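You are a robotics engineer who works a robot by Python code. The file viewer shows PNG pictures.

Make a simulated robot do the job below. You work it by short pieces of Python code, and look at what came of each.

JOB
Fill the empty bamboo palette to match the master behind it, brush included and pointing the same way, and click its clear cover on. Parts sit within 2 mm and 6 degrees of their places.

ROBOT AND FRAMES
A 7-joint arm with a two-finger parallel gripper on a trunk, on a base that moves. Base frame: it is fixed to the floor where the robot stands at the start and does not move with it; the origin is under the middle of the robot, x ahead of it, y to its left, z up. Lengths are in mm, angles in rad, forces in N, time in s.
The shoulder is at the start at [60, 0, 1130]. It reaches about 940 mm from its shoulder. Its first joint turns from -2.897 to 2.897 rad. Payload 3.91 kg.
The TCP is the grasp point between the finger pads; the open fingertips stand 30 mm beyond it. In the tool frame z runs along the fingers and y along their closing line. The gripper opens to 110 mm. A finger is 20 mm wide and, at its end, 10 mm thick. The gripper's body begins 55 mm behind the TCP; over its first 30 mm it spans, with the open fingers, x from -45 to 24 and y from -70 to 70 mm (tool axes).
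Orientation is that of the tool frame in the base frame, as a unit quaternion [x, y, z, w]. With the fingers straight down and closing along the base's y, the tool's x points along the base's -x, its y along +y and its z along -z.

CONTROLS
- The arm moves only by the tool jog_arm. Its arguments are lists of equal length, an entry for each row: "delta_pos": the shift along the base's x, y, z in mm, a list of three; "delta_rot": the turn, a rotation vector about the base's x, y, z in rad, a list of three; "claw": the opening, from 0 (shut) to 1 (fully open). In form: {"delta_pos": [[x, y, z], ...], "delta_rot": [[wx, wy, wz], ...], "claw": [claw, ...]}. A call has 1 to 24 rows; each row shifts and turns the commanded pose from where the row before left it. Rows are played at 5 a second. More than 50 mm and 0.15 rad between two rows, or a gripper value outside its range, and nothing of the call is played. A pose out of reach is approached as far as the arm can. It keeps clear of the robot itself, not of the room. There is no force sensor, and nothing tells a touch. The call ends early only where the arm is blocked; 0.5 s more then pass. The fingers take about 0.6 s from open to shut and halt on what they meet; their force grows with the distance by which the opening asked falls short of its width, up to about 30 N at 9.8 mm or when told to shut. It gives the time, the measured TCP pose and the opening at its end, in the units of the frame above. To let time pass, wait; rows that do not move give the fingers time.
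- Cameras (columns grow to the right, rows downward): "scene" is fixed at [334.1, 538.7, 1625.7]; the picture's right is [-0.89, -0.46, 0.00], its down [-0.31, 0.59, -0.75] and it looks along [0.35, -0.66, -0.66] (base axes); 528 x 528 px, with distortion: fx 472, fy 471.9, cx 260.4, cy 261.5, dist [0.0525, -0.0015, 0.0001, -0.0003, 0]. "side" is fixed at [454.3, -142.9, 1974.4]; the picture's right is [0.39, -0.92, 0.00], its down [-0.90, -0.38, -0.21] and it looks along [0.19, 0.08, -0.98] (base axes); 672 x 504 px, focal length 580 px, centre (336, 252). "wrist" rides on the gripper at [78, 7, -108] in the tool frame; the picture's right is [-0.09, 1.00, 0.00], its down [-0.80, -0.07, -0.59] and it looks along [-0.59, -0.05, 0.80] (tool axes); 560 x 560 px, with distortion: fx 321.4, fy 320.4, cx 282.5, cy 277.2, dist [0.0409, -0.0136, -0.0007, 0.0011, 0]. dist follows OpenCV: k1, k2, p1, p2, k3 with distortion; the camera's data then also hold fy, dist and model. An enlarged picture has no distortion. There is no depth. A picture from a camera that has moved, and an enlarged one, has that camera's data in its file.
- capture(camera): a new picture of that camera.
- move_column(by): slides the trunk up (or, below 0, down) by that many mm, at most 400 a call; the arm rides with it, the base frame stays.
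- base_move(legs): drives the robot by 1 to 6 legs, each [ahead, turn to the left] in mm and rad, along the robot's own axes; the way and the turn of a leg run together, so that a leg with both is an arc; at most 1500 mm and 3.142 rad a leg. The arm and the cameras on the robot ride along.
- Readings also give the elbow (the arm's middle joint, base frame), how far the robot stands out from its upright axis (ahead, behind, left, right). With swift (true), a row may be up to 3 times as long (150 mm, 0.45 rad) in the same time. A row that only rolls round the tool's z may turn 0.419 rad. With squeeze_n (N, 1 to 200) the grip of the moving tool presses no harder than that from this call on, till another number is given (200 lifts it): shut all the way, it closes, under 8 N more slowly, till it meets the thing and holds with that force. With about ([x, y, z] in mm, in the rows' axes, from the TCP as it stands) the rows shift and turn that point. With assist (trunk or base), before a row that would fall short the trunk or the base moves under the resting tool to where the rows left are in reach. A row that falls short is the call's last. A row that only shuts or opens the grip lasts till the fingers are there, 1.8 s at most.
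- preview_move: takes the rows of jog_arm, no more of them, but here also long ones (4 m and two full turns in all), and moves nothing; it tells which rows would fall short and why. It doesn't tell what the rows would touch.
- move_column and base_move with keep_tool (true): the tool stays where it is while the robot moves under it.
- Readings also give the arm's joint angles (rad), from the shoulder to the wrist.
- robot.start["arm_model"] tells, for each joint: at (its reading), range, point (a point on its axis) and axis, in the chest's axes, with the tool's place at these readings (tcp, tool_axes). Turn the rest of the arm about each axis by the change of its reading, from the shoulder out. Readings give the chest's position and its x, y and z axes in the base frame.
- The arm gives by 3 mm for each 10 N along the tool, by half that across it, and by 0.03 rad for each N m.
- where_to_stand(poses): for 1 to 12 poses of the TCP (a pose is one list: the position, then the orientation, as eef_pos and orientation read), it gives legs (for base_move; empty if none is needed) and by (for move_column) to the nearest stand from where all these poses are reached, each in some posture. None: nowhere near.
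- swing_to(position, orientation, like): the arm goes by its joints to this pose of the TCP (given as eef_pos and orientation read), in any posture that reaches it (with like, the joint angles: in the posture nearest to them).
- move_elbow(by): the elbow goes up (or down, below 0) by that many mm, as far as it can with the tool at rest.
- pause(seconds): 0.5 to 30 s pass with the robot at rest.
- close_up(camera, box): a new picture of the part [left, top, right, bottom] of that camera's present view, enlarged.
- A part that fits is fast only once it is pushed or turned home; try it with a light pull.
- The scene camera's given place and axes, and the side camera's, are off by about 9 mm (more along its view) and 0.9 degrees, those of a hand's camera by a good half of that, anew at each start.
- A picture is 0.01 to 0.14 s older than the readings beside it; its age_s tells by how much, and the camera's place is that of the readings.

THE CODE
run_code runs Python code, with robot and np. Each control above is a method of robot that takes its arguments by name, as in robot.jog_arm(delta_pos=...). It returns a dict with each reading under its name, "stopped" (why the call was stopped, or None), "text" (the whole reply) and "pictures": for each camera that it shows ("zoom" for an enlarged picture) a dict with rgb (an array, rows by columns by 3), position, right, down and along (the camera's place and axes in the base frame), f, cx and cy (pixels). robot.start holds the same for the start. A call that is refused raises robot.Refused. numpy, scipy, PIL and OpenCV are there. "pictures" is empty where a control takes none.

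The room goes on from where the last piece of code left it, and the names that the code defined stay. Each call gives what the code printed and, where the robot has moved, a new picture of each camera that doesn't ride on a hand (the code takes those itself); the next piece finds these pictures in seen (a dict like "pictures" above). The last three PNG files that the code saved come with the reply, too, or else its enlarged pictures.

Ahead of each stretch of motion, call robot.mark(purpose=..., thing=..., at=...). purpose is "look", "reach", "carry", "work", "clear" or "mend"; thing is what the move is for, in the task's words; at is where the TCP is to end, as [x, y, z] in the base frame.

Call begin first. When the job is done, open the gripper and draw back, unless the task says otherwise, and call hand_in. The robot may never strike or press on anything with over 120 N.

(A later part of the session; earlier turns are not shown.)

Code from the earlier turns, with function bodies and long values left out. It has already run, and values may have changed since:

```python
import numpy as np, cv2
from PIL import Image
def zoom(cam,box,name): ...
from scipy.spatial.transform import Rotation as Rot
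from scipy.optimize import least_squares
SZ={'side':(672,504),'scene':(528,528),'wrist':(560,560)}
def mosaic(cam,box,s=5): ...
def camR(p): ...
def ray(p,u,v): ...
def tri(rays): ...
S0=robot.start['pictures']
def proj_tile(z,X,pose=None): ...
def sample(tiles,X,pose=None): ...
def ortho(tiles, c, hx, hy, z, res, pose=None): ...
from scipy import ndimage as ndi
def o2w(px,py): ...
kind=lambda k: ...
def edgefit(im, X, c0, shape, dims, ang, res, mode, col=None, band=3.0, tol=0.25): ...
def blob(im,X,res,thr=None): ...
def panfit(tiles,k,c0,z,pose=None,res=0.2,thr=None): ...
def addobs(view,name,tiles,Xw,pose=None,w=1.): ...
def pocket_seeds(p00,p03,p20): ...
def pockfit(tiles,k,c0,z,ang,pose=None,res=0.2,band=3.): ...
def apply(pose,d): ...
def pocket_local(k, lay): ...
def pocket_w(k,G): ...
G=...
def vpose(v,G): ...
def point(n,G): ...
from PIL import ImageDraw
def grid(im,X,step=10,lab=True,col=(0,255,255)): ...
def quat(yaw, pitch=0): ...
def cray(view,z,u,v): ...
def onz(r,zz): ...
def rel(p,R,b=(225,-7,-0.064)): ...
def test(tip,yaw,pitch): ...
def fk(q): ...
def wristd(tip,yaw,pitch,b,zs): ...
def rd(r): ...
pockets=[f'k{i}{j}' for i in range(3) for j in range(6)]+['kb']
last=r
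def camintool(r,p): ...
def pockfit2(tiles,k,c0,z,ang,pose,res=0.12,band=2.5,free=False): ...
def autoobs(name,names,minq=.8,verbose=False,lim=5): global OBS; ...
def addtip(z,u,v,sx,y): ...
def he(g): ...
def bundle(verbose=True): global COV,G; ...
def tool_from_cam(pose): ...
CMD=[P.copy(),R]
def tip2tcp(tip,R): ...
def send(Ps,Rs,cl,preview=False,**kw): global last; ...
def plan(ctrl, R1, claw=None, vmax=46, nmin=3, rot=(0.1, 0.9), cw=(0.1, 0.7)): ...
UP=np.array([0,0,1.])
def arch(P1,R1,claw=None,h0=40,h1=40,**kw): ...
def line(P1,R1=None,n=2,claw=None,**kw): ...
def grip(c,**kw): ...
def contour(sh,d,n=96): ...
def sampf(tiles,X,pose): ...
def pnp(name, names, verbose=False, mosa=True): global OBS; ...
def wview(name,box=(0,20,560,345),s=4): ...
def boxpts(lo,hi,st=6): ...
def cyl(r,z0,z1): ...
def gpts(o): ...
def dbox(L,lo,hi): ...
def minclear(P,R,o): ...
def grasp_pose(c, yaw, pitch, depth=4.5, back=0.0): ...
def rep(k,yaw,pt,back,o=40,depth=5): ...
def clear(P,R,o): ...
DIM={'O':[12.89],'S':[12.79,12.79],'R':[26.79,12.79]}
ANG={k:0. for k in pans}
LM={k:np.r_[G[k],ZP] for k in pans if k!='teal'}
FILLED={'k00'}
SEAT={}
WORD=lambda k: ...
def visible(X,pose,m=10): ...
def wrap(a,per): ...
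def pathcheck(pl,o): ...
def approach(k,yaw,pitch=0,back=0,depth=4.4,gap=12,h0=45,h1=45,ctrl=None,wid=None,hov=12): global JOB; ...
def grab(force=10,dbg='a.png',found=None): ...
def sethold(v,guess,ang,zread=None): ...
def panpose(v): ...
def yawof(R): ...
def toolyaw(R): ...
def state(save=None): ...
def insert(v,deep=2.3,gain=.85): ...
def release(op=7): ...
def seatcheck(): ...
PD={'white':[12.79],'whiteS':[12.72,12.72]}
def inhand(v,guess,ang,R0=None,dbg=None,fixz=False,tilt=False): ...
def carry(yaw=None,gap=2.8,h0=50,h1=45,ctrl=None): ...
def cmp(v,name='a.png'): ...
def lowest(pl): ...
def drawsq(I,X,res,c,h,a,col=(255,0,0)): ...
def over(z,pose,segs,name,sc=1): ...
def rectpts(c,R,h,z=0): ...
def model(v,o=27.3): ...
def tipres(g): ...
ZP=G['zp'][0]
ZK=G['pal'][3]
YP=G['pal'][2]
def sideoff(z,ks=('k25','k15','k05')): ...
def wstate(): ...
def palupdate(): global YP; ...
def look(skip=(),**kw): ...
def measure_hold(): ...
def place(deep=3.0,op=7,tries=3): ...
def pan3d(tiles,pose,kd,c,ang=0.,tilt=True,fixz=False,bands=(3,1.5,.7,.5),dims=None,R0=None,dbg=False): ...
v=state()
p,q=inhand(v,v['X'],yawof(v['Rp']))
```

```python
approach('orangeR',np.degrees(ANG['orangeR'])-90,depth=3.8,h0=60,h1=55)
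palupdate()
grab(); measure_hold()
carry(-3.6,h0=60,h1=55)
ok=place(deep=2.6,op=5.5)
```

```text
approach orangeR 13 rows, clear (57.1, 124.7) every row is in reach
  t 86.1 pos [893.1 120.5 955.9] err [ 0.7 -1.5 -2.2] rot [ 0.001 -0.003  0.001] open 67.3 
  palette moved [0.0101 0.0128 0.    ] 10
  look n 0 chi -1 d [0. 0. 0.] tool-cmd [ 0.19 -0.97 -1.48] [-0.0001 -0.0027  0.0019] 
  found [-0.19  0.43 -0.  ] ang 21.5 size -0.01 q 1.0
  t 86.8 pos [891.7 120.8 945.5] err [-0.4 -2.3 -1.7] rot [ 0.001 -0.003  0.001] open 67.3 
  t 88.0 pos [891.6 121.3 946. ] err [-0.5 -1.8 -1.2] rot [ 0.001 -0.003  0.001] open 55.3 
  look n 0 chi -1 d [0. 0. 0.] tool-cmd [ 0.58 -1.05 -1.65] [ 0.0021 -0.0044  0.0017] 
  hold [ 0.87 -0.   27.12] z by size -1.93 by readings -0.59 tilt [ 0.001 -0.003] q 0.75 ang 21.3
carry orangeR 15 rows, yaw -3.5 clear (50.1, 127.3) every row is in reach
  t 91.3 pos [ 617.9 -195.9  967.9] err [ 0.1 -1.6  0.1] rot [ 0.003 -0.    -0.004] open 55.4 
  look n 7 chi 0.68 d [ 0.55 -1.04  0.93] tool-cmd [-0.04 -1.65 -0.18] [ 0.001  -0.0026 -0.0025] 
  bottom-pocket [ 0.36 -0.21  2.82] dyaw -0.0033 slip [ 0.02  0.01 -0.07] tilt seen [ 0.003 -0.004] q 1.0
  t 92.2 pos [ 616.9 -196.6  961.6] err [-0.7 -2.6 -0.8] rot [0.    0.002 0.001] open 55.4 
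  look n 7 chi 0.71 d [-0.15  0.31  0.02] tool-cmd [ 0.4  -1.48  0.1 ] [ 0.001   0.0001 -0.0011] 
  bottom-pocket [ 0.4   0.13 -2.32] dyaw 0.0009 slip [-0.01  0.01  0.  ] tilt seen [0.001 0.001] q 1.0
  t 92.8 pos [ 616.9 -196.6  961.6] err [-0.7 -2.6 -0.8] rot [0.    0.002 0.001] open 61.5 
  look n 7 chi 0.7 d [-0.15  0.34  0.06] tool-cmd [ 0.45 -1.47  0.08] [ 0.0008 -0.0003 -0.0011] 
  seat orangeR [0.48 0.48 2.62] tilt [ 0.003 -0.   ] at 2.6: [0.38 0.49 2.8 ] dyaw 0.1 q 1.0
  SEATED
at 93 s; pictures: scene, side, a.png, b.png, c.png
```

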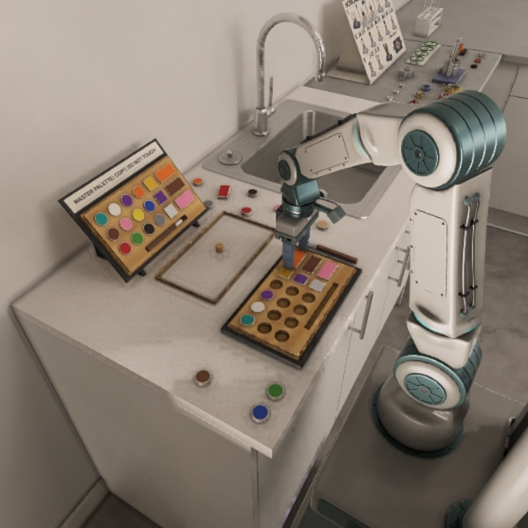

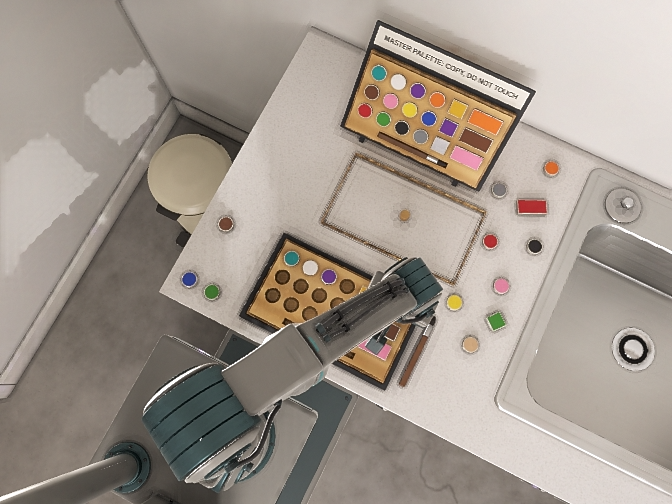

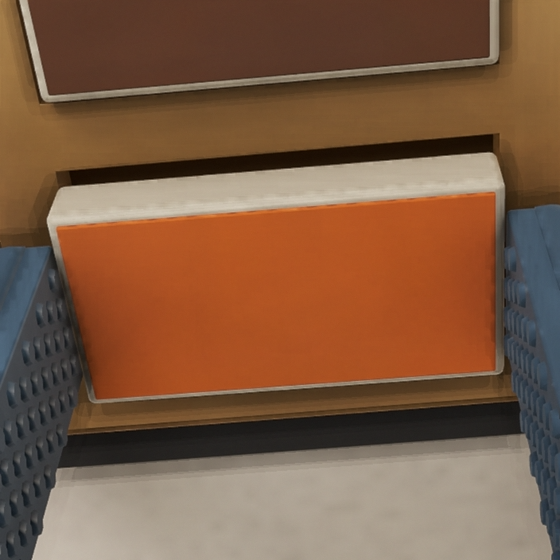

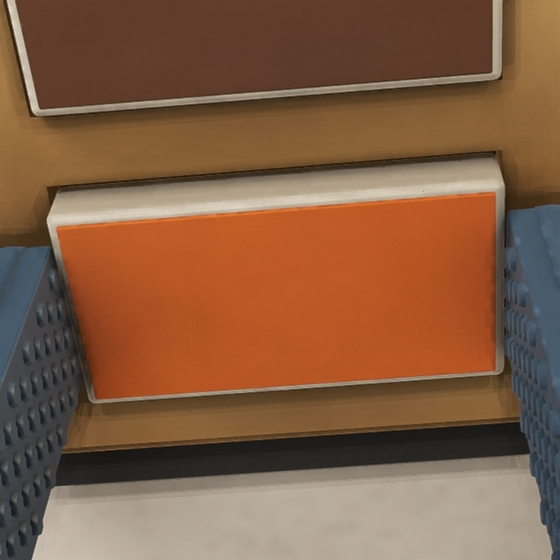

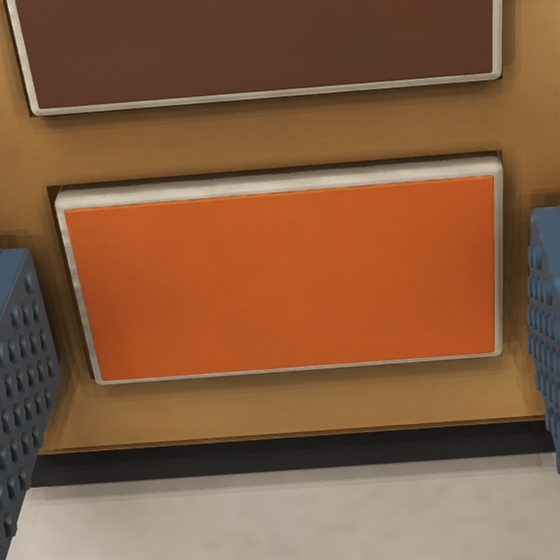

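```python
def grab(force=10,dbg='a.png',found=None):
    k=JOB['k']; kd=kind(k); v=look(skip=[k])
    p,q=pan3d([v['z']]+v['T'],v['pose'],kd,LM[k],ANG[k],tilt=False,fixz=True,dims=PD.get(k,DIM[kd]),dbg=dbg)
    p2,q2=pan3d([v['z']]+v['T'],v['pose'],kd,p[:3],p[3],tilt=False,dims=PD.get(k,DIM[kd]))
    print('  found',(p[:3]-LM[k]).round(2),'ang',np.degrees(p[3]).round(1),'z by size',(p2[2]-ZP).round(2),'q',round(q,2))
    assert q>.55 and abs(p[6])<.3 and np.linalg.norm(p[:3]-LM[k])<3.5,'pan not where expected'
    w=.6 if v['n']<3 else .3; c=p[:3]*(1-w)+p2[:3]*w
    ANG[k]=p[3]; JOB['c0']=p[:3].copy()
    P1,R1=grasp_pose(c,JOB['yaw'],JOB['pitch'],JOB['depth'],JOB['back'])
    e=v['P']-CMD[0]
    send(*line(P1-e*[.8,.9,.9]-UP*.2,n=2))
    grip(0,squeeze_n=force)
    assert abs(last['opening']-JOB['wid']+.8)<1.5,'odd opening'
rep('orange',-22,25,3)
P1,R1=grasp_pose(LM['orange'],np.radians(-22),np.radians(25),5.6,3)
approach('orange',-22,pitch=25,back=3,depth=5.6,ctrl=[CMD[0]+UP*70,P1+[-90,-25,75]])
palupdate()
grab(force=12); measure_hold()
print('corner depth',-(CMD[1].apply(np.array([9.7,0,30])-JOB['hold']))[2])
Image.fromarray(JOB['v0']['raw']['rgb']).save('c.png')
```

```text
orange -22 25 ('body', 31.6, 'fing', 43.5) reach 719
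approach orange 12 rows, clear (32.7, 43.5) every row is in reach
  t 95.9 pos [ 985.6 -376.3  956.9] err [-1.1 -1.2 -0.7] rot [ 0.    -0.001  0.001] open 42.1 
  palette moved [-0.0469 -0.0515 -0.0003] 5
  look n 0 chi -1 d [0. 0. 0.] tool-cmd [-0.72 -1.7   0.59] [ 0.0007 -0.0013  0.002 ] 
  found [ 0.27 -0.53  0.  ] ang -0.0 z by size 1.22 q 0.95
  t 97.0 pos [ 984.5 -374.9  942.9] err [-2.2 -1.2 -2.7] rot [ 0.003  0.    -0.001] open 42.1 
  t 98.4 pos [ 985.  -375.   942.4] err [-1.7 -1.3 -3.2] rot [0.004 0.    0.004] open 26.8 
  look n 0 chi -1 d [0. 0. 0.] tool-cmd [-0.06 -1.7  -1.24] [0.0024 0.0001 0.0018] 
  hold [ 4.41 -0.06 24.95] z by size -0.21 by readings 0.4 tilt [ 0.001 -0.005] q 0.94 ang -0.0
corner depth 6.813588181081319
at 98 s; pictures: scene, side, a.png, b.png, c.png
```

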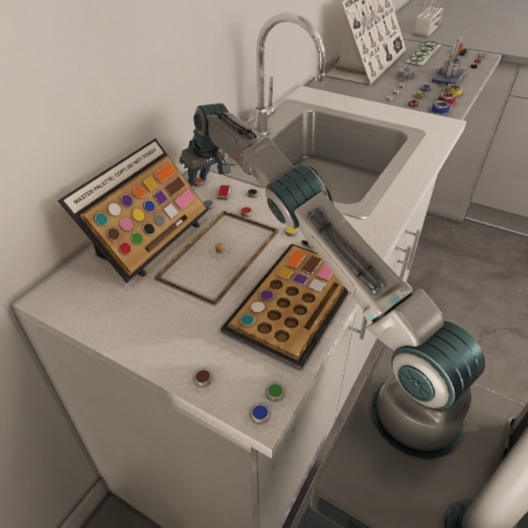

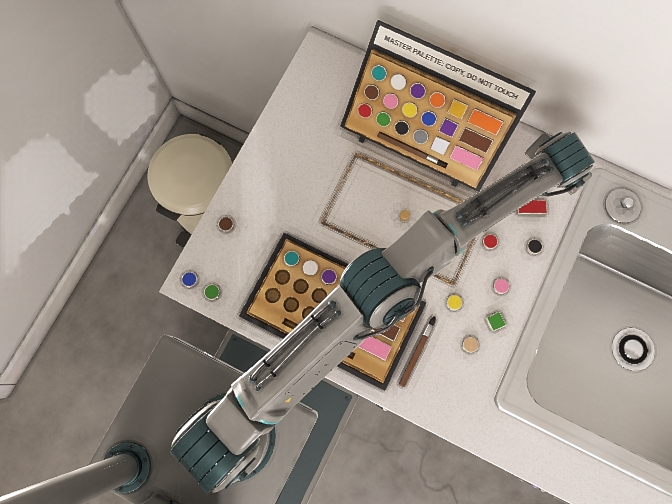

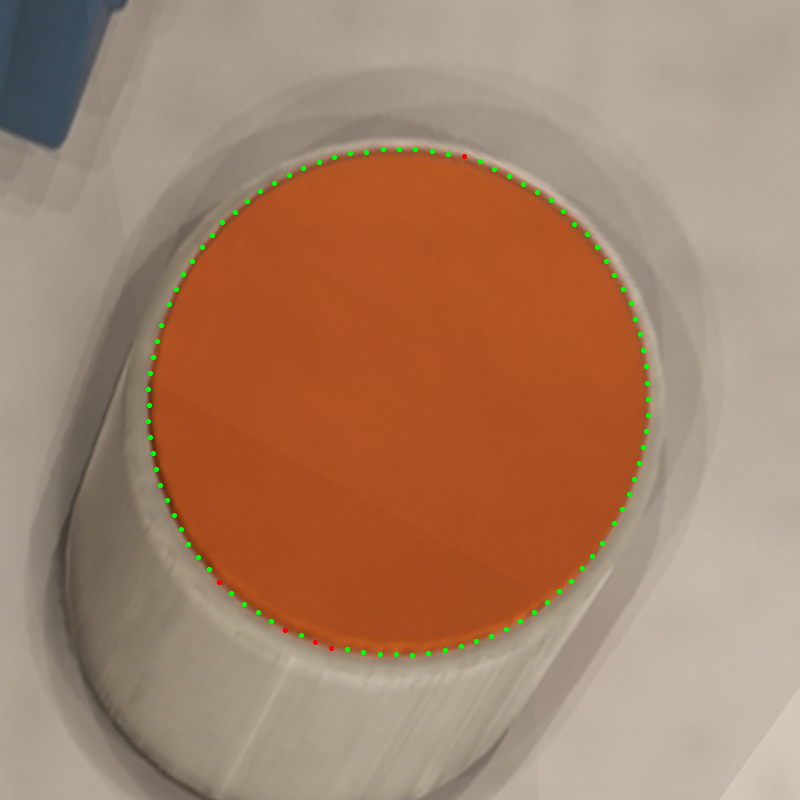

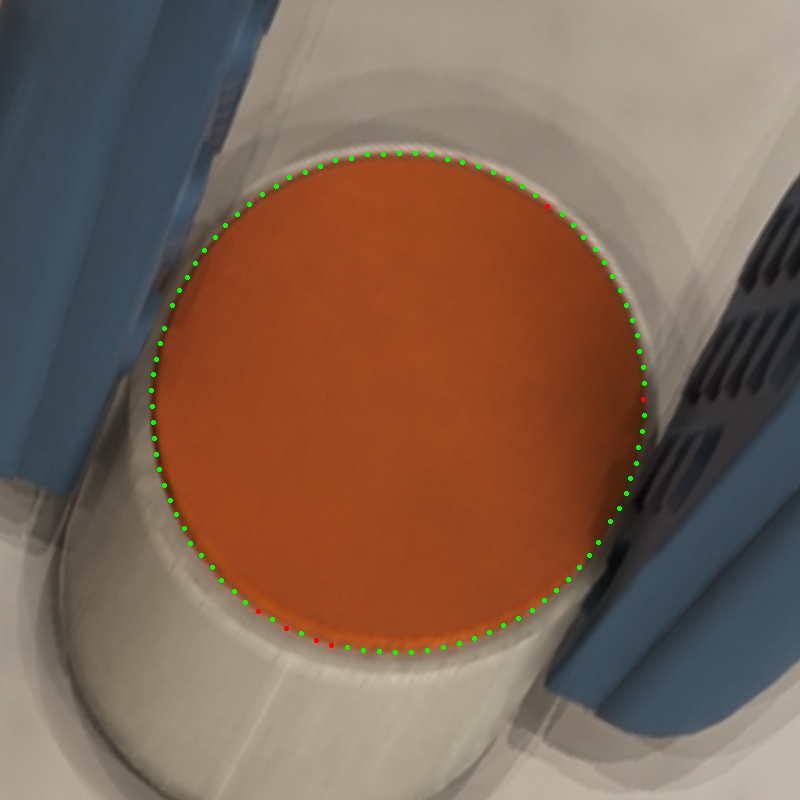

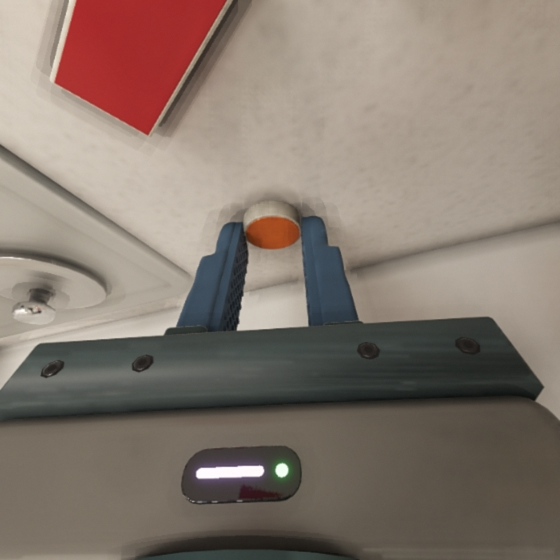

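```python
K=point('k03',G)
carry(-75,gap=3.0,ctrl=[CMD[0]+[-35,-5,60],CMD[0]+[-170,10,90]],h1=60)
v=state('t.png')
def circpts(c,r): return [c+r*np.array([np.cos(t),np.sin(t),0]) for t in np.linspace(0,2*np.pi,60)]
def fixedcheck(v,K,hx=22):
    X=v['X']
    for cam,nm in (('side','a.png'),('scene','b.png')):
        u,w,_=proj_tile(S0[cam],K,vpose(cam,G)); W,H=SZ[cam]; bw,bh=W/6,H/6
        z=zoom(cam,[int(u-bw/2),int(w-bh/2),int(u+bw/2),int(w+bh/2)],'t')
        im,Xg=ortho([z],K[:2],hx+12,hx+18,X[2],0.08,vpose(cam,G)); I=grid(im,Xg,5); d=ImageDraw.Draw(I)
        for c,col in ((X,(0,255,0)),):
            d.line([((Xg[0,0,1]-p_[1])/.08,(Xg[0,0,0]-p_[0])/.08) for p_ in circpts(c,12.85)],fill=col)
        I.save(nm)
        if kind(JOB['k'])=='O':
            p,q=pan3d([z],vpose(cam,G),'O',X,0,tilt=False,fixz=True,dims=DIM['O'],bands=(2.5,1.5,1.)); print(cam,'pan - estimate',(p[:3]-X).round(2),p[6].round(2),q)
fixedcheck(v,K); Image.fromarray(v['z']['rgb']).save('c.png')
```

```text
carry orange 16 rows, yaw -75.0 clear (32.6, 51.5) every row is in reach
  t 102.1 pos [619.6 -98.7 964.5] err [-1.3 -2.7 -0.9] rot [0.004 0.001 0.005] open 26.8 
  look n 8 chi 0.95 d [ 0.57 -0.05 -0.07] tool-cmd [-0.37 -1.92 -0.42] [ 0.0015 -0.0009  0.0039] 
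  bottom-pocket [-0.02 -0.47  2.77] dyaw 0.0 slip [ 0.11 -0.01  0.05] tilt seen [ 0.    -0.001] q 0.97
side pan - estimate [ 0.77 -2.14  0.  ] -1.45 0.041666666666666664
scene pan - estimate [-0.17  0.16  0.  ] 0.02 0.6458333333333334
at 102 s; pictures: scene, side, t.png, b.png, c.png
```

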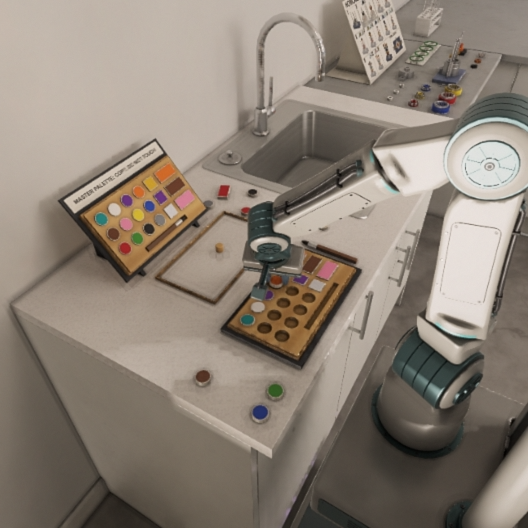

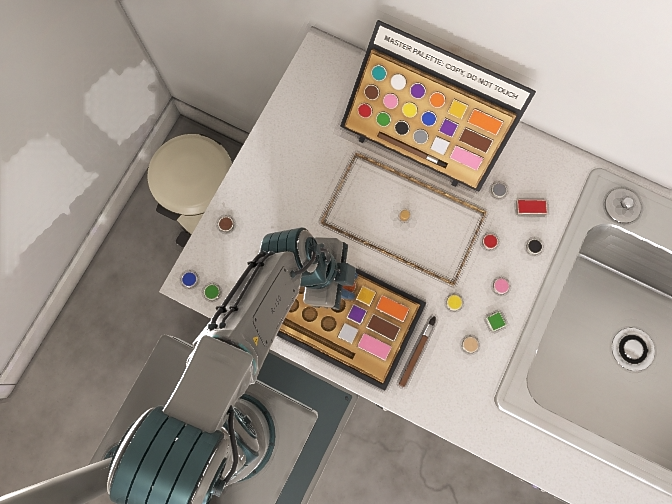

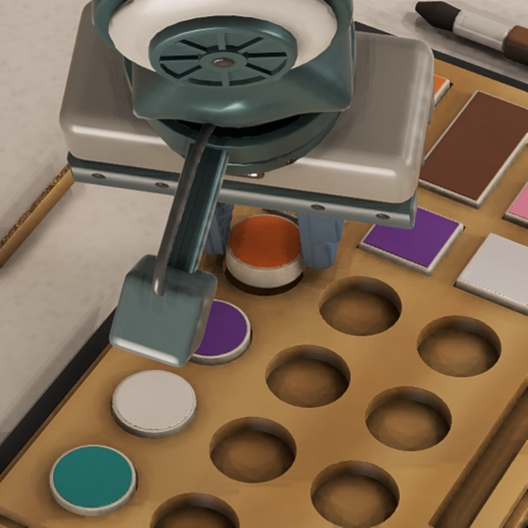

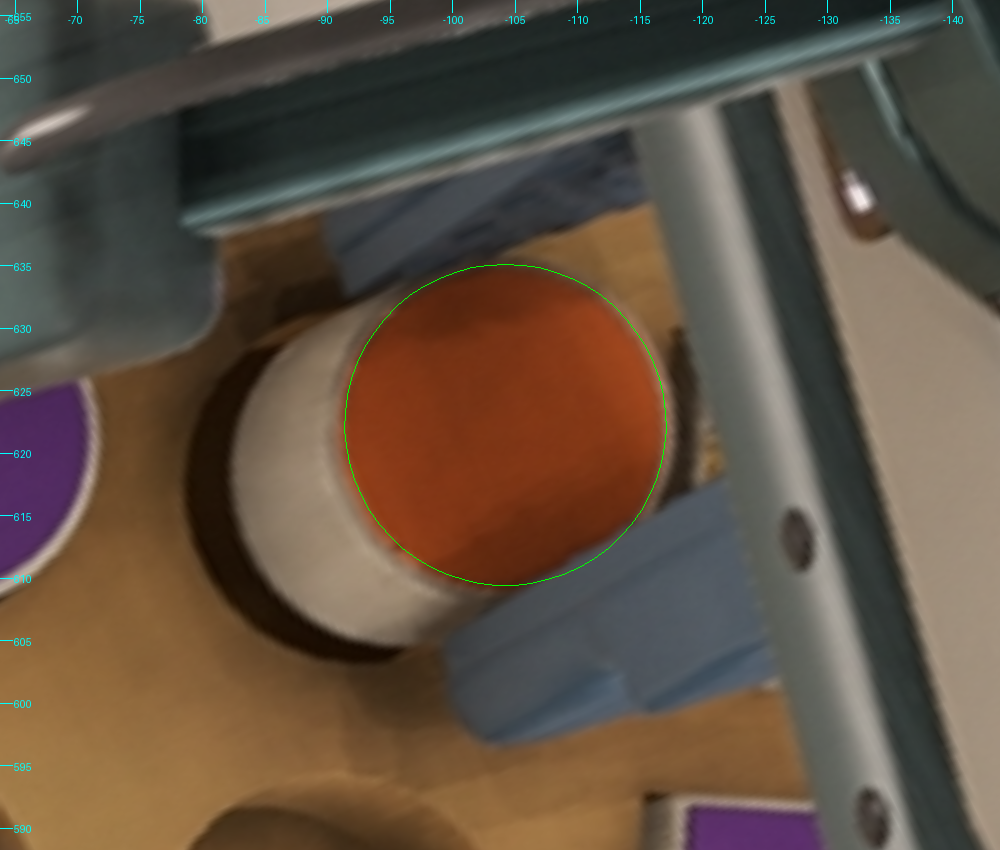

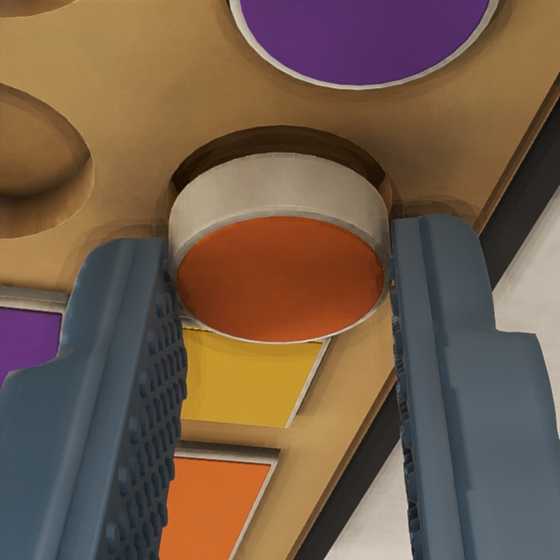

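View /workdir/runs/start0/a.png

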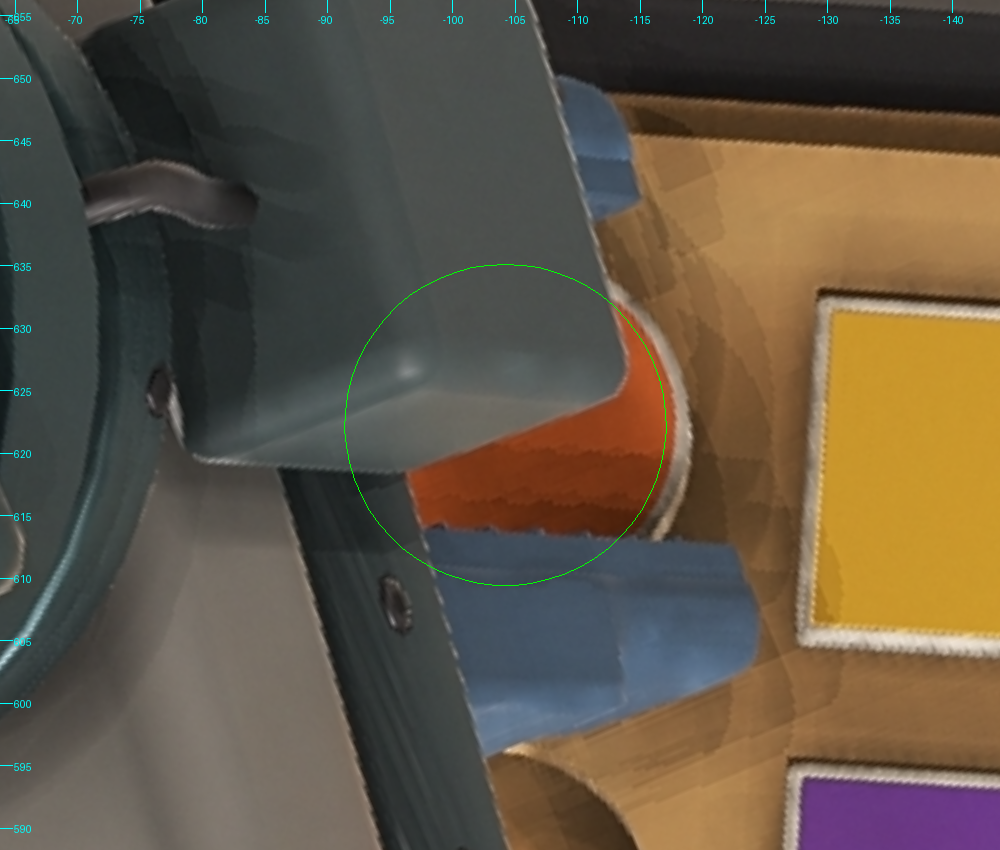

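```python
ray_=(v['X']-v['pose'][0]); ray_/=np.linalg.norm(ray_)
JOB['hold']=JOB['hold']+v['R'].inv().apply(ray_*0.6)
ok=place(deep=2.3,op=7)
```

```text
look n 8 chi 0.95 d [ 0.57 -0.04 -0.08] tool-cmd [-0.37 -1.92 -0.42] [ 0.0014 -0.0008  0.0039] 
  bottom-pocket [ 0.07 -0.94  2.42] dyaw 0.0 slip [ 0.08 -0.03  0.12] tilt seen [-0.001 -0.001] q 0.97
  t 103.1 pos [620.2 -98.6 960.1] err [-0.7 -3.4 -0.6] rot [ 0.005 -0.     0.005] open 26.8 
  look n 7 chi 0.83 d [ 0.71 -0.08 -0.14] tool-cmd [-0.04 -1.84 -0.36] [ 0.003  -0.0016  0.0045] 
  bottom-pocket [ 0.37 -0.01 -2.24] dyaw 0.0 slip [-0.09 -0.04  0.13] tilt seen [ 0.001 -0.   ] q 0.98
  t 103.9 pos [620.1 -98.6 960.3] err [-0.8 -3.4 -0.4] rot [ 0.005 -0.     0.005] open 34.5 
  look n 6 chi 0.73 d [ 0.66 -0.02 -0.16] tool-cmd [-0.09 -1.79 -0.17] [ 0.003  -0.0017  0.0044] 
  seat orange [0.2  0.12 3.31] tilt [-0.001 -0.003] at 2.6: [ 0.32 -0.55  2.8 ] dyaw 0.0 q 0.96
  SEATED
at 104 s; pictures: scene, side, a.png, b.png, c.png
```

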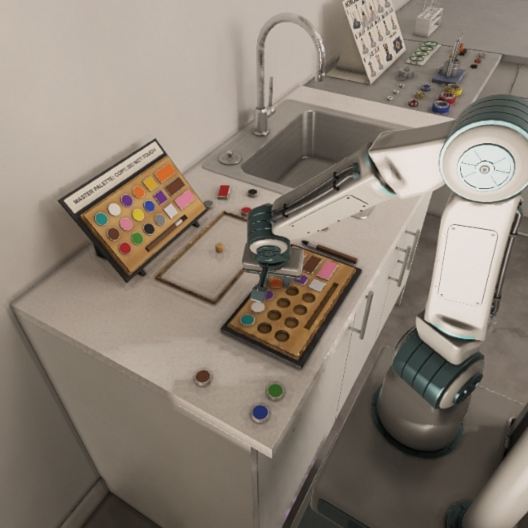

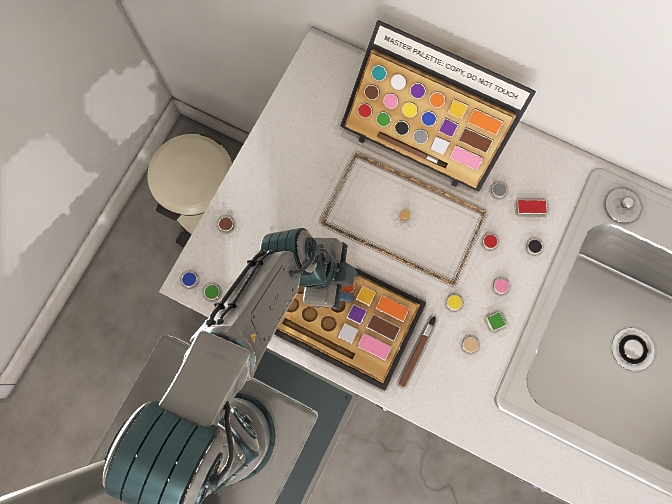

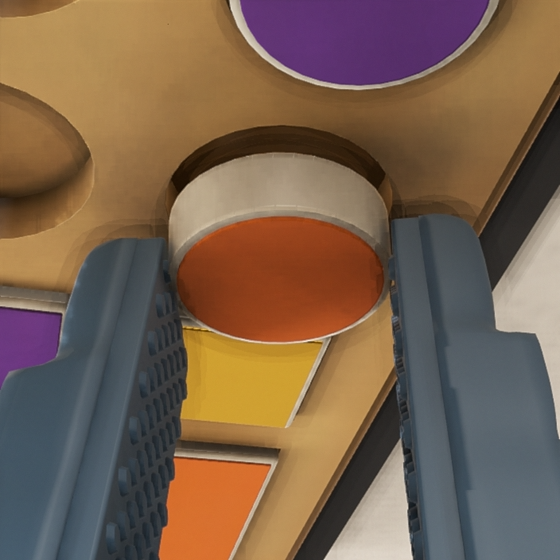

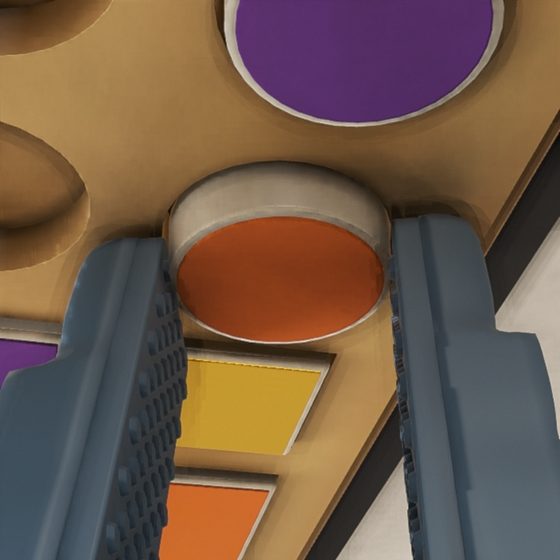

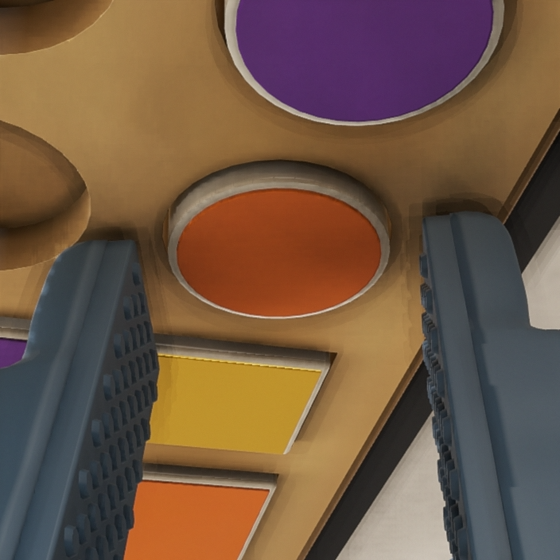

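```python
KNOB=np.array([787.,-150.])
_pc=pathcheck
def pathcheck(pl,o):
    a,b=_pc(pl,o); Ps=np.array(pl[0]); P0_=np.r_[[CMD[0]],Ps]; D=np.concatenate([np.linspace(P0_[i],P0_[i+1],6) for i in range(len(Ps))])
    near=np.linalg.norm(D[:,:2]-KNOB,axis=1)<o/2+35
    if near.any(): a=min(a,float(D[near,2].min()-40-945))
    return a,b
approach('red',-70,depth=4.5,gap=11,h0=70,h1=60)
palupdate()
grab(); measure_hold()
carry(-48.6,h0=65,h1=50)
ok=place(deep=2.8)
```

```text
approach red 10 rows, clear (57.4, 180.8) every row is in reach
  t 106.4 pos [ 807.9 -320.7  958. ] err [-0.8 -2.9  0.6] rot [ 0.004 -0.005  0.001] open 39.3 
  palette: too few
  look n 2 chi 0.11 d [-0.39 -0.87  0.26] tool-cmd [-0.78 -2.69  0.82] [ 0.0024 -0.0042  0.0027] 
  found [ 0.09 -0.16  0.  ] ang -0.0 z by size 0.23 q 1.0
  t 107.1 pos [ 807.3 -318.8  943.9] err [-2.1 -3.4 -0.7] rot [ 0.004 -0.005  0.001] open 39.3 
  t 108.6 pos [ 808.9 -318.8  944.1] err [-0.5 -3.4 -0.5] rot [0.001 0.002 0.001] open 27.1 
  look n 2 chi 0.09 d [ 0.25 -0.18  0.71] tool-cmd [ 0.46 -2.25 -0.13] [0.0016 0.0035 0.0018] 
  hold [-0.09 -0.08 24.01] z by size 0.9 by readings -0.23 tilt [-0.001 -0.002] q 1.0 ang -0.0
carry red 14 rows, yaw -48.6 clear (60.3, 182.8) every row is in reach
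  t 111.6 pos [554.1  14.8 964.4] err [ 0.2 -1.4 -0.3] rot [ 0.     0.002 -0.003] open 27.1 
  look n 2 chi 0.26 d [ 0.32 -1.03  0.33] tool-cmd [ 0.13 -1.25  0.76] [ 0.0012  0.0017 -0.0008] 
  bottom-pocket [0.38 0.19 3.76] dyaw 0.0 slip [ 0.16  0.03 -0.2 ] tilt seen [-0.004  0.003] q 1.0
Traceback (most recent call last):
  File "code77", line 13, in <module>
    ok=place(deep=2.8)
  File "code68", line 9, in place
    assert np.linalg.norm(v['slip'])<1.2 and v['n']>=3 and np.abs(v['tilt']).max()<.035,'check the hold'
           ^^^^^^^^^^^^^^^^^^^^^^^^^^^^^^^^^^^^^^^^^^^^^^^^^^^^^^^^^^^^^^^^^^^^^^^^^^^^
AssertionError: check the hold
at 112 s; pictures: scene, side, b.png, a.png
```

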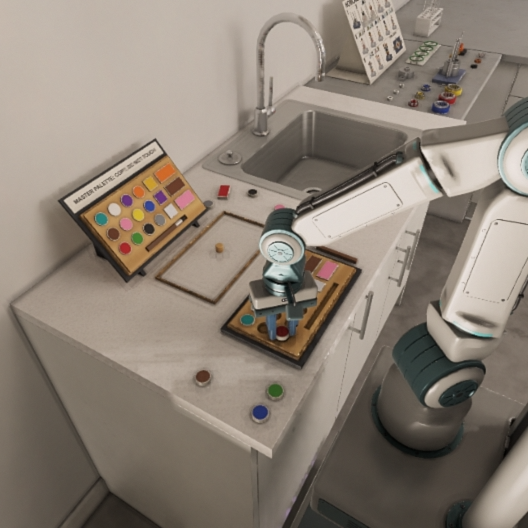

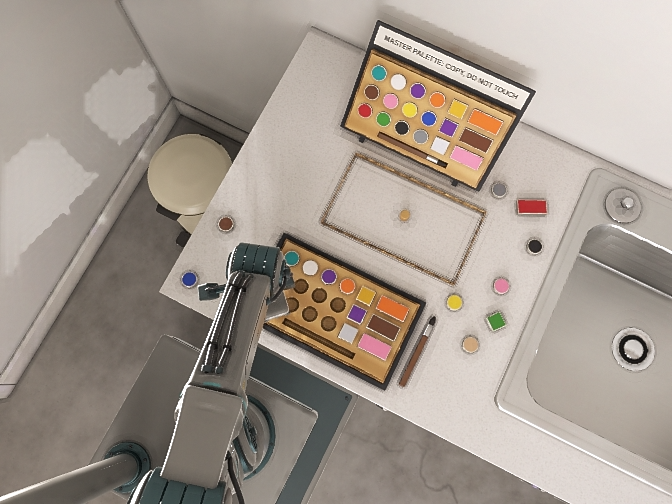

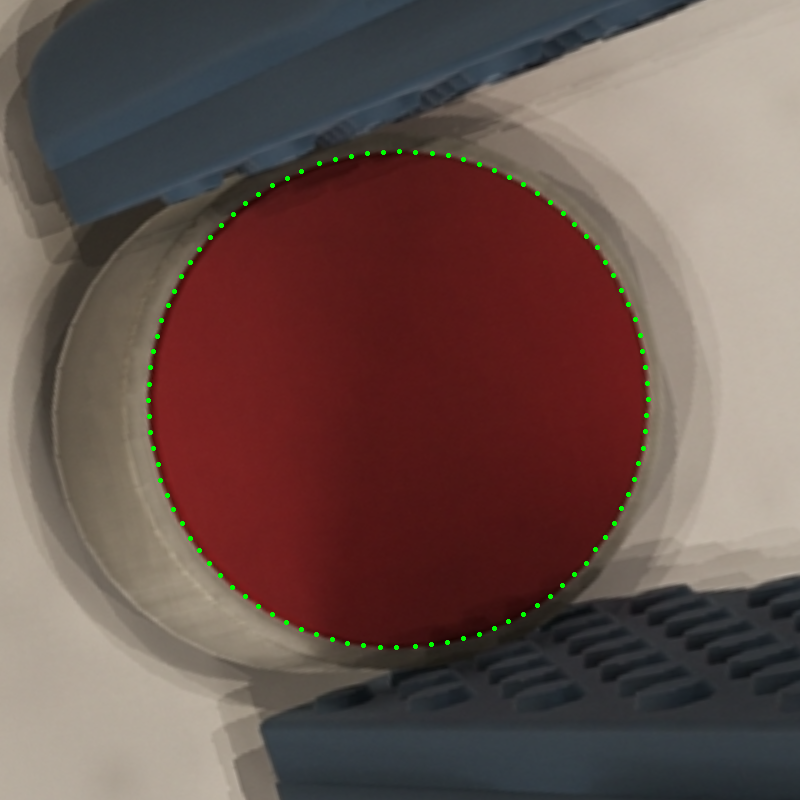

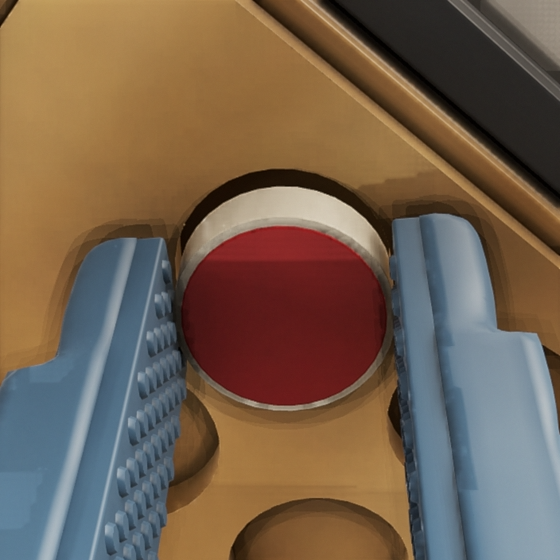

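```python
def rimpts(T,pose,ks,bd):
    out=[]
    for k in ks:
        K_=point(k,G); sh='O' if k!='kb' and int(k[2])<4 else 'R'
        d=[14.48] if sh=='O' else [KB[0],KB[1]] if k=='kb' else [14.5,14.5] if k[2]=='4' else [28.5,14.5]
        B,N=contour(sh,d,96); m=Rot.from_euler('z',YP-np.pi/2).as_matrix(); B=K_+B@m.T; N=N@m.T
        ts=np.arange(-bd,bd+.01,.04); Pw=B[:,None]+ts[None,:,None]*N[:,None]; V,ok=sampf(T,Pw,pose)
        if not ok.any(): continue
        sm=V.sum(2)+3; rb=(V[...,0]-V[...,2])/sm; gr=V[...,1]/(V[...,0]+1)
        ok&=(rb>.17).all(1)&(gr[:,-5:].mean(1)>.62)&(gr[:,-5:].mean(1)<.85)
        wall=((B-pose[0])[:,:2]*N[:,:2]).sum(1)*7/(pose[0][2]-ZK+7); ok&=(wall<0.1)|(wall>bd+1)
        dg=np.gradient(ndi.gaussian_filter1d(np.log(sm),2,axis=1,mode='nearest'),axis=1); i=dg.argmax(1); ok&=(i>1)&(i<len(ts)-2)&(dg.max(1)>.012)
        for j in np.where(ok)[0]: q=pose[1]@(Pw[j,i[j]]-pose[0]); out.append((k,q/q[2],B[j],N[j]))
    return out
KB=[72.0,6.2]
_look2=look
def look(skip=(),**kw):
    v=_look2(skip=skip,**kw)
    if not(470<CMD[0][0]<660 and -240<CMD[0][1]<35) or v['n']>=6: return v
    base=apply((np.array(v['z']['position'],float),camR(v['z'])),G['he']); pose=v['pose']
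    d=np.r_[base[1]@(pose[0]-base[0]),Rot.from_matrix(pose[1]@base[1].T).as_rotvec()]
    PT=[];xy=[]
    for k in SEAT:
        if k in skip or k.startswith('white') or not visible(LM[k],pose): continue
        p,q=pan3d(v['T'],pose,kind(k),LM[k],ANG[k],tilt=False,fixz=True,dims=PD.get(k,DIM[kind(k)]),bands=(2,1,.7))
        if q>.5 and abs(p[6])<.2: qq=pose[1]@(p[:3]-pose[0]); PT.append(LM[k]); xy.append(qq[:2]/qq[2])
    PT=np.array(PT).reshape(-1,3); xy=np.array(xy).reshape(-1,2)
    for bd in (1.2,.6):
        E=rimpts([v['z']]+v['T'],pose,[k for k in pockets if k not in FILLED and k!='kb' and not(k in skip and last['opening']>JOB['wid']+2)],bd)
        if len(E)<20: return v
        Q=np.array([e[1] for e in E]);B=np.array([e[2] for e in E]);N=np.array([e[3] for e in E])
        def res(d):
            C,R=apply(base,d); D=Q@R; X=C+D*((ZK-C[2])/D[:,2])[:,None]; e=((X-B)*N).sum(1)/.15
            q=(PT-C)@R.T; e2=((q[:,:2]/q[:,2:]-xy)*q[:,2:]/.12).ravel()
            return np.r_[np.sign(e)*.7*np.sqrt(np.log1p((e/.7)**2)),e2,d/np.r_[[1.2]*3,[.002]*3]]
        s=least_squares(res,d,x_scale='jac'); d=s.x; pose=apply(base,d)
    P,R=tool_from_cam(pose); ks=sorted({e[0] for e in E})
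    print('    rims',len(E),ks,'pans',len(PT),'chi',np.sqrt(np.mean(s.fun[:len(E)]**2)).round(2),'shift',(P-v['P']).round(2))
    v.update(pose=pose,P=P,R=R,n=max(v['n'],len(ks)+len(PT))); return v
v=state()
im,X=ortho([v['z']]+v['T'],point('k10',G)[:2]+[-10,-10],60,70,ZK,0.14,v['pose']); I=grid(im,X,10); d=ImageDraw.Draw(I)
for k in ('k20','k10','k21','k11'): d.line([((X[0,0,1]-p_[1])/.14,(X[0,0,0]-p_[0])/.14) for p_ in circpts(point(k,G),14.5)],fill=(0,255,0))
I.save('a.png')
```

```text
look n 2 chi 0.27 d [ 0.34 -1.06  0.29] tool-cmd [ 0.16 -1.28  0.72] [ 0.0012  0.0017 -0.0008] 
    rims 229 ['k10', 'k11', 'k12', 'k20', 'k21', 'k22', 'k23'] pans 1 chi 0.45 shift [-0.21  0.31  0.3 ]
  bottom-pocket [0.23 0.47 4.02] dyaw 0.0 slip [ 0.17  0.03 -0.22] tilt seen [-0.005  0.001] q 1.0
at 112 s; pictures: a.png
```

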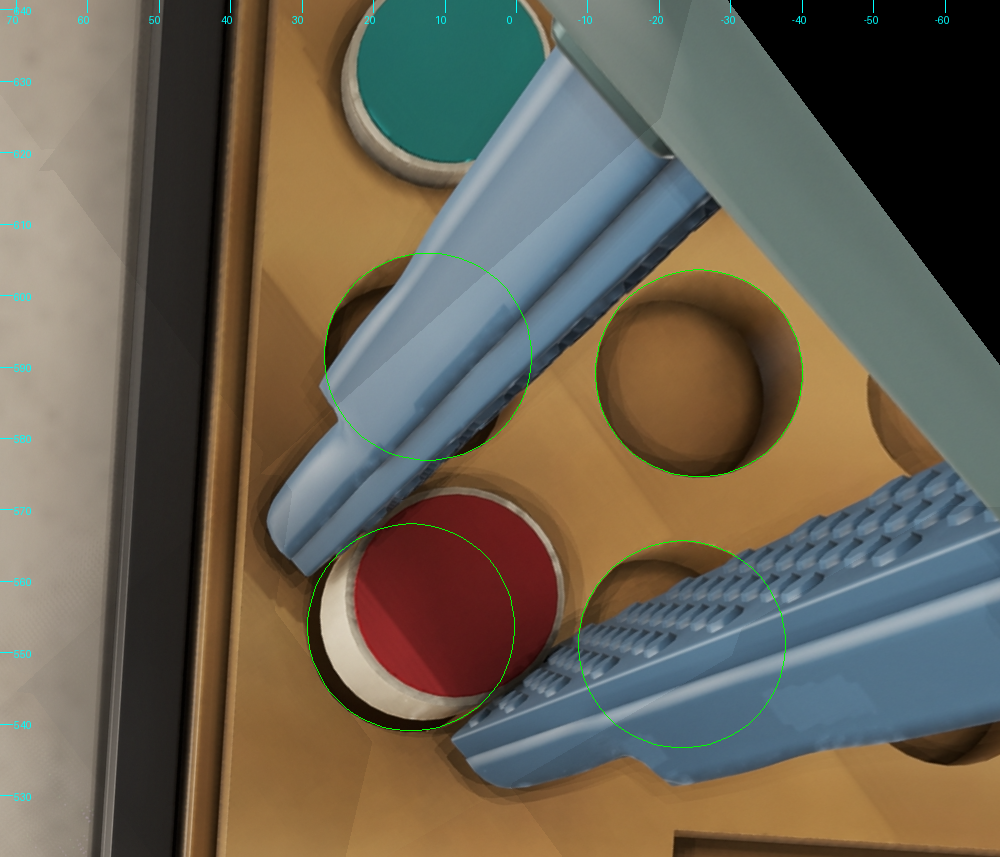

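```python
DIM['O']=[12.865]
ok=place(deep=2.6); assert ok
approach('black',-48.6,depth=4.4,h0=70,h1=60)
palupdate()
grab(); measure_hold()
carry(-48.6,h0=65,h1=50)
ok=place(deep=2.8)
```

```text
look n 2 chi 0.27 d [ 0.32 -1.03  0.33] tool-cmd [ 0.14 -1.25  0.76] [ 0.0012  0.0017 -0.0008] 
    rims 228 ['k10', 'k11', 'k12', 'k20', 'k21', 'k22', 'k23'] pans 1 chi 0.44 shift [-0.18  0.28  0.24]
  bottom-pocket [0.23 0.46 4.  ] dyaw 0.0 slip [-0.03  0.    0.12] tilt seen [-0.005  0.001] q 1.0
  t 112.5 pos [553.2  13.4 957.8] err [-0.5 -2.5 -0.4] rot [ 0.001  0.003 -0.003] open 27.1 
  look n 1 chi 0.03 d [ 0.73  0.65 -0.09] tool-cmd [ 0.47 -1.27  1.14] [ 0.0005  0.0033 -0.0005] 
    rims 151 ['k10', 'k11', 'k20', 'k21', 'k22'] pans 1 chi 0.44 shift [ 0.07 -0.   -0.17]
  bottom-pocket [ 0.59 -0.24 -2.64] dyaw 0.0 slip [-0.    0.01 -0.  ] tilt seen [-0.006  0.003] q 1.0
  t 113.1 pos [553.2  13.4 957.8] err [-0.5 -2.5 -0.4] rot [ 0.001  0.003 -0.003] open 35.2 
  look n 1 chi 0.03 d [ 0.71  0.62 -0.08] tool-cmd [ 0.47 -1.3   1.16] [ 0.0006  0.0029 -0.0008] 
    rims 129 ['k10', 'k11', 'k21'] pans 0 chi 0.5 shift [-0.02  0.07 -0.1 ]
  seat red [ 0.08 -0.33  2.99] tilt [-0.009  0.   ] at 2.6: [ 0.14 -0.42  2.8 ] dyaw -0.0 q 1.0
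  SEATED
approach black 14 rows, clear (91.1, 151.8) every row is in reach
  t 116.5 pos [ 831.4 -401.7  956.8] err [-1.4 -3.5 -0.7] rot [-0.     0.     0.001] open 40.1 
  palette moved [0.0111 0.0696 0.0003] 3
  look n 1 chi 0.08 d [ 0.51 -0.09  0.42] tool-cmd [-0.56 -3.23 -0.22] [-0.0025  0.0011  0.0027] 
  found [-0.12 -0.16  0.  ] ang 0.0 z by size 0.08 q 1.0
  t 117.4 pos [ 832.6 -398.3  945. ] err [-0.5 -2.9 -0.6] rot [-0.003 -0.001  0.001] open 40.1 
  t 118.6 pos [ 832.9 -398.4  944.9] err [-0.2 -3.  -0.7] rot [-0.003 -0.001  0.001] open 27.3 
  look n 1 chi 0.1 d [0.64 0.28 0.47] tool-cmd [ 0.46 -2.9  -0.57] [-0.0025  0.0002  0.0011] 
  hold [ 0.64 -0.05 25.07] z by size 0.14 by readings -0.35 tilt [0.    0.003] q 1.0 ang 0.0
carry black 15 rows, yaw -48.6 clear (97.7, 154.2) every row is in reach
  t 121.9 pos [548.5 -61.7 963.7] err [-1.1 -1.7 -2.1] rot [-0.    -0.001  0.001] open 27.3 
  look n 8 chi 0.86 d [0.39 1.47 0.05] tool-cmd [-0.07 -1.05 -0.83] [0.0005 0.0001 0.0012] 
  bottom-pocket [0.23 0.36 2.17] dyaw 0.0 slip [-0.02 -0.01  0.09] tilt seen [0.001 0.003] q 0.98
  t 123.0 pos [549.1 -61.4 958.9] err [-0.3 -1.1 -2. ] rot [0.001 0.001 0.001] open 27.3 
  look n 7 chi 0.8 d [-0.46  0.76  0.58] tool-cmd [ 0.51 -1.    0.46] [0.0005 0.0001 0.0014] 
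  bottom-pocket [ 0.61  0.1  -1.5 ] dyaw 0.0 slip [ 0.4   0.03 -0.65] tilt seen [-0.012 -0.009] q 0.97
  t 123.5 pos [549.1 -61.3 958.7] err [-0.3 -1.  -2.2] rot [0.001 0.001 0.001] open 35.0 
  look n 7 chi 0.81 d [-0.39  0.65  0.22] tool-cmd [ 0.54 -1.11 -0.01] [0.0006 0.0004 0.0013] 
  seat black [0.18 0.19 2.6 ] tilt [-0.003 -0.002] at 2.6: [0.12 0.28 2.8 ] dyaw 0.0 q 1.0
  SEATED
at 124 s; pictures: scene, side, a.png, b.png, c.png
```

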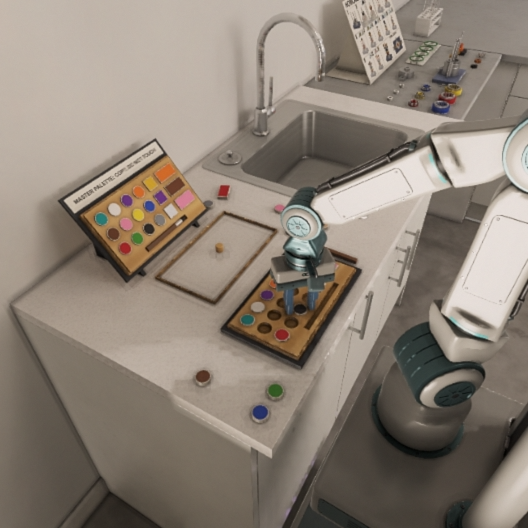

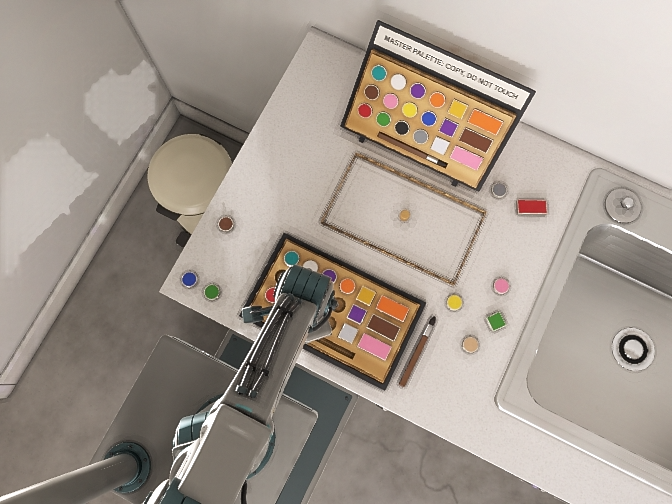

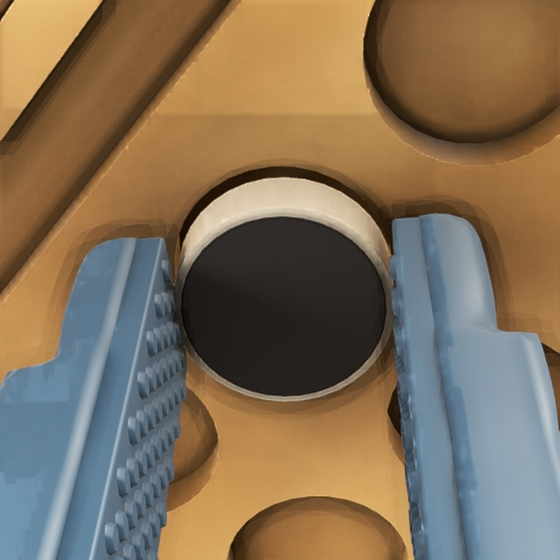

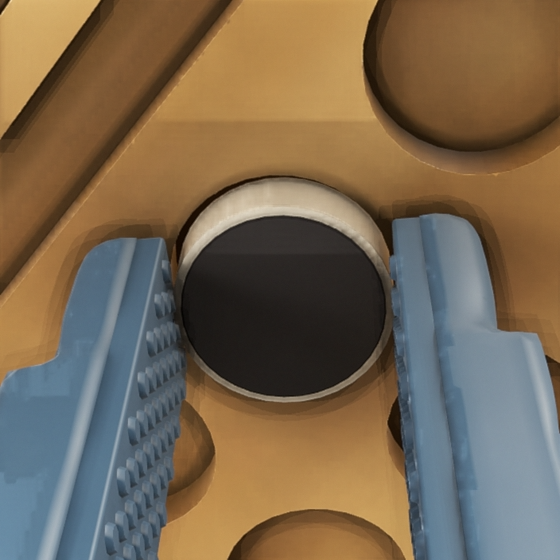

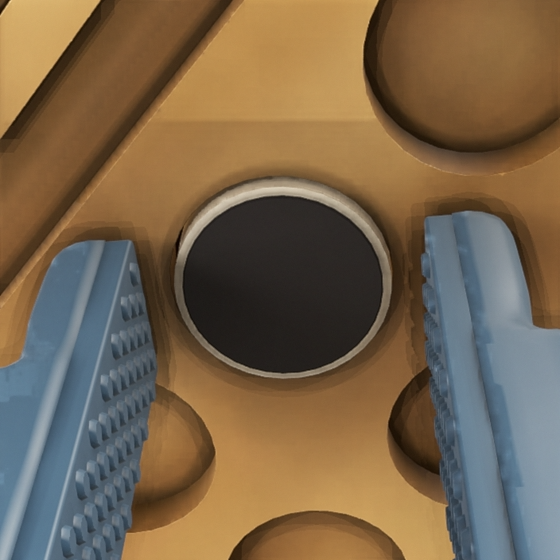

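```python
approach('pink',-48.6,depth=4.4,h0=55,h1=55)
grab(); measure_hold()
carry(-48.6,h0=60,h1=50)
ok=place(deep=2.8)
```

```text
approach pink 11 rows, clear (137.6, 249.3) every row is in reach
  t 126.2 pos [ 738.9 -367.1  956.5] err [ 1.8 -1.2 -1. ] rot [-0.001 -0.002  0.003] open 40.1 
  look n 1 chi 0.1 d [ 0.62 -0.56  0.2 ] tool-cmd [ 1.3  -0.98 -0.97] [ 0.0014 -0.0034  0.0053] 
  found [-0.44  0.31  0.  ] ang 0.0 z by size -0.42 q 1.0
  t 127.0 pos [ 735.1 -366.9  944.1] err [-0.6 -2.1 -1.9] rot [-0.001 -0.002  0.003] open 40.1 
  t 128.5 pos [ 735.2 -367.   944.3] err [-0.5 -2.2 -1.7] rot [-0.001 -0.002  0.003] open 26.8 
  look n 1 chi 0.02 d [ 0.08 -0.14  0.07] tool-cmd [ 0.91 -0.81 -0.55] [-0.0001 -0.0032  0.003 ] 
  hold [-0.17 -0.13 25.22] z by size 0.34 by readings 0.05 tilt [-0.004 -0.007] q 0.99 ang 0.0
carry pink 13 rows, yaw -48.6 clear (136.2, 252.5) every row is in reach
  t 131.6 pos [589.4 -25.4 965.1] err [ 0.2 -1.5 -0.8] rot [-0.001  0.001  0.003] open 26.8 
  look n 8 chi 0.72 d [ 0.64 -0.41  0.24] tool-cmd [ 0.55 -0.88 -0.33] [-0.     -0.0004  0.0028] 
  bottom-pocket [0.86 0.52 2.67] dyaw 0.0 slip [ 0.23 -0.02 -0.34] tilt seen [-0.004 -0.   ] q 1.0
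  t 132.6 pos [587.2 -26.6 959.7] err [-1.4 -2.2 -0.6] rot [0.001 0.    0.003] open 26.8 
  look n 8 chi 0.75 d [ 1.99 -0.01  0.59] tool-cmd [ 0.29 -1.41  0.33] [ 0.0002 -0.0014  0.0036] 
  bottom-pocket [-0.1  -0.43 -2.14] dyaw 0.0 slip [ 0.98  0.11 -1.46] tilt seen [-0.045 -0.034] q 0.35
Traceback (most recent call last):
  File "code80", line 5, in <module>
    ok=place(deep=2.8)
  File "code68", line 16, in place
    assert still,'pan shifted in the fingers'
           ^^^^^
AssertionError: pan shifted in the fingers
at 133 s; pictures: scene, side, a.png, b.png
```

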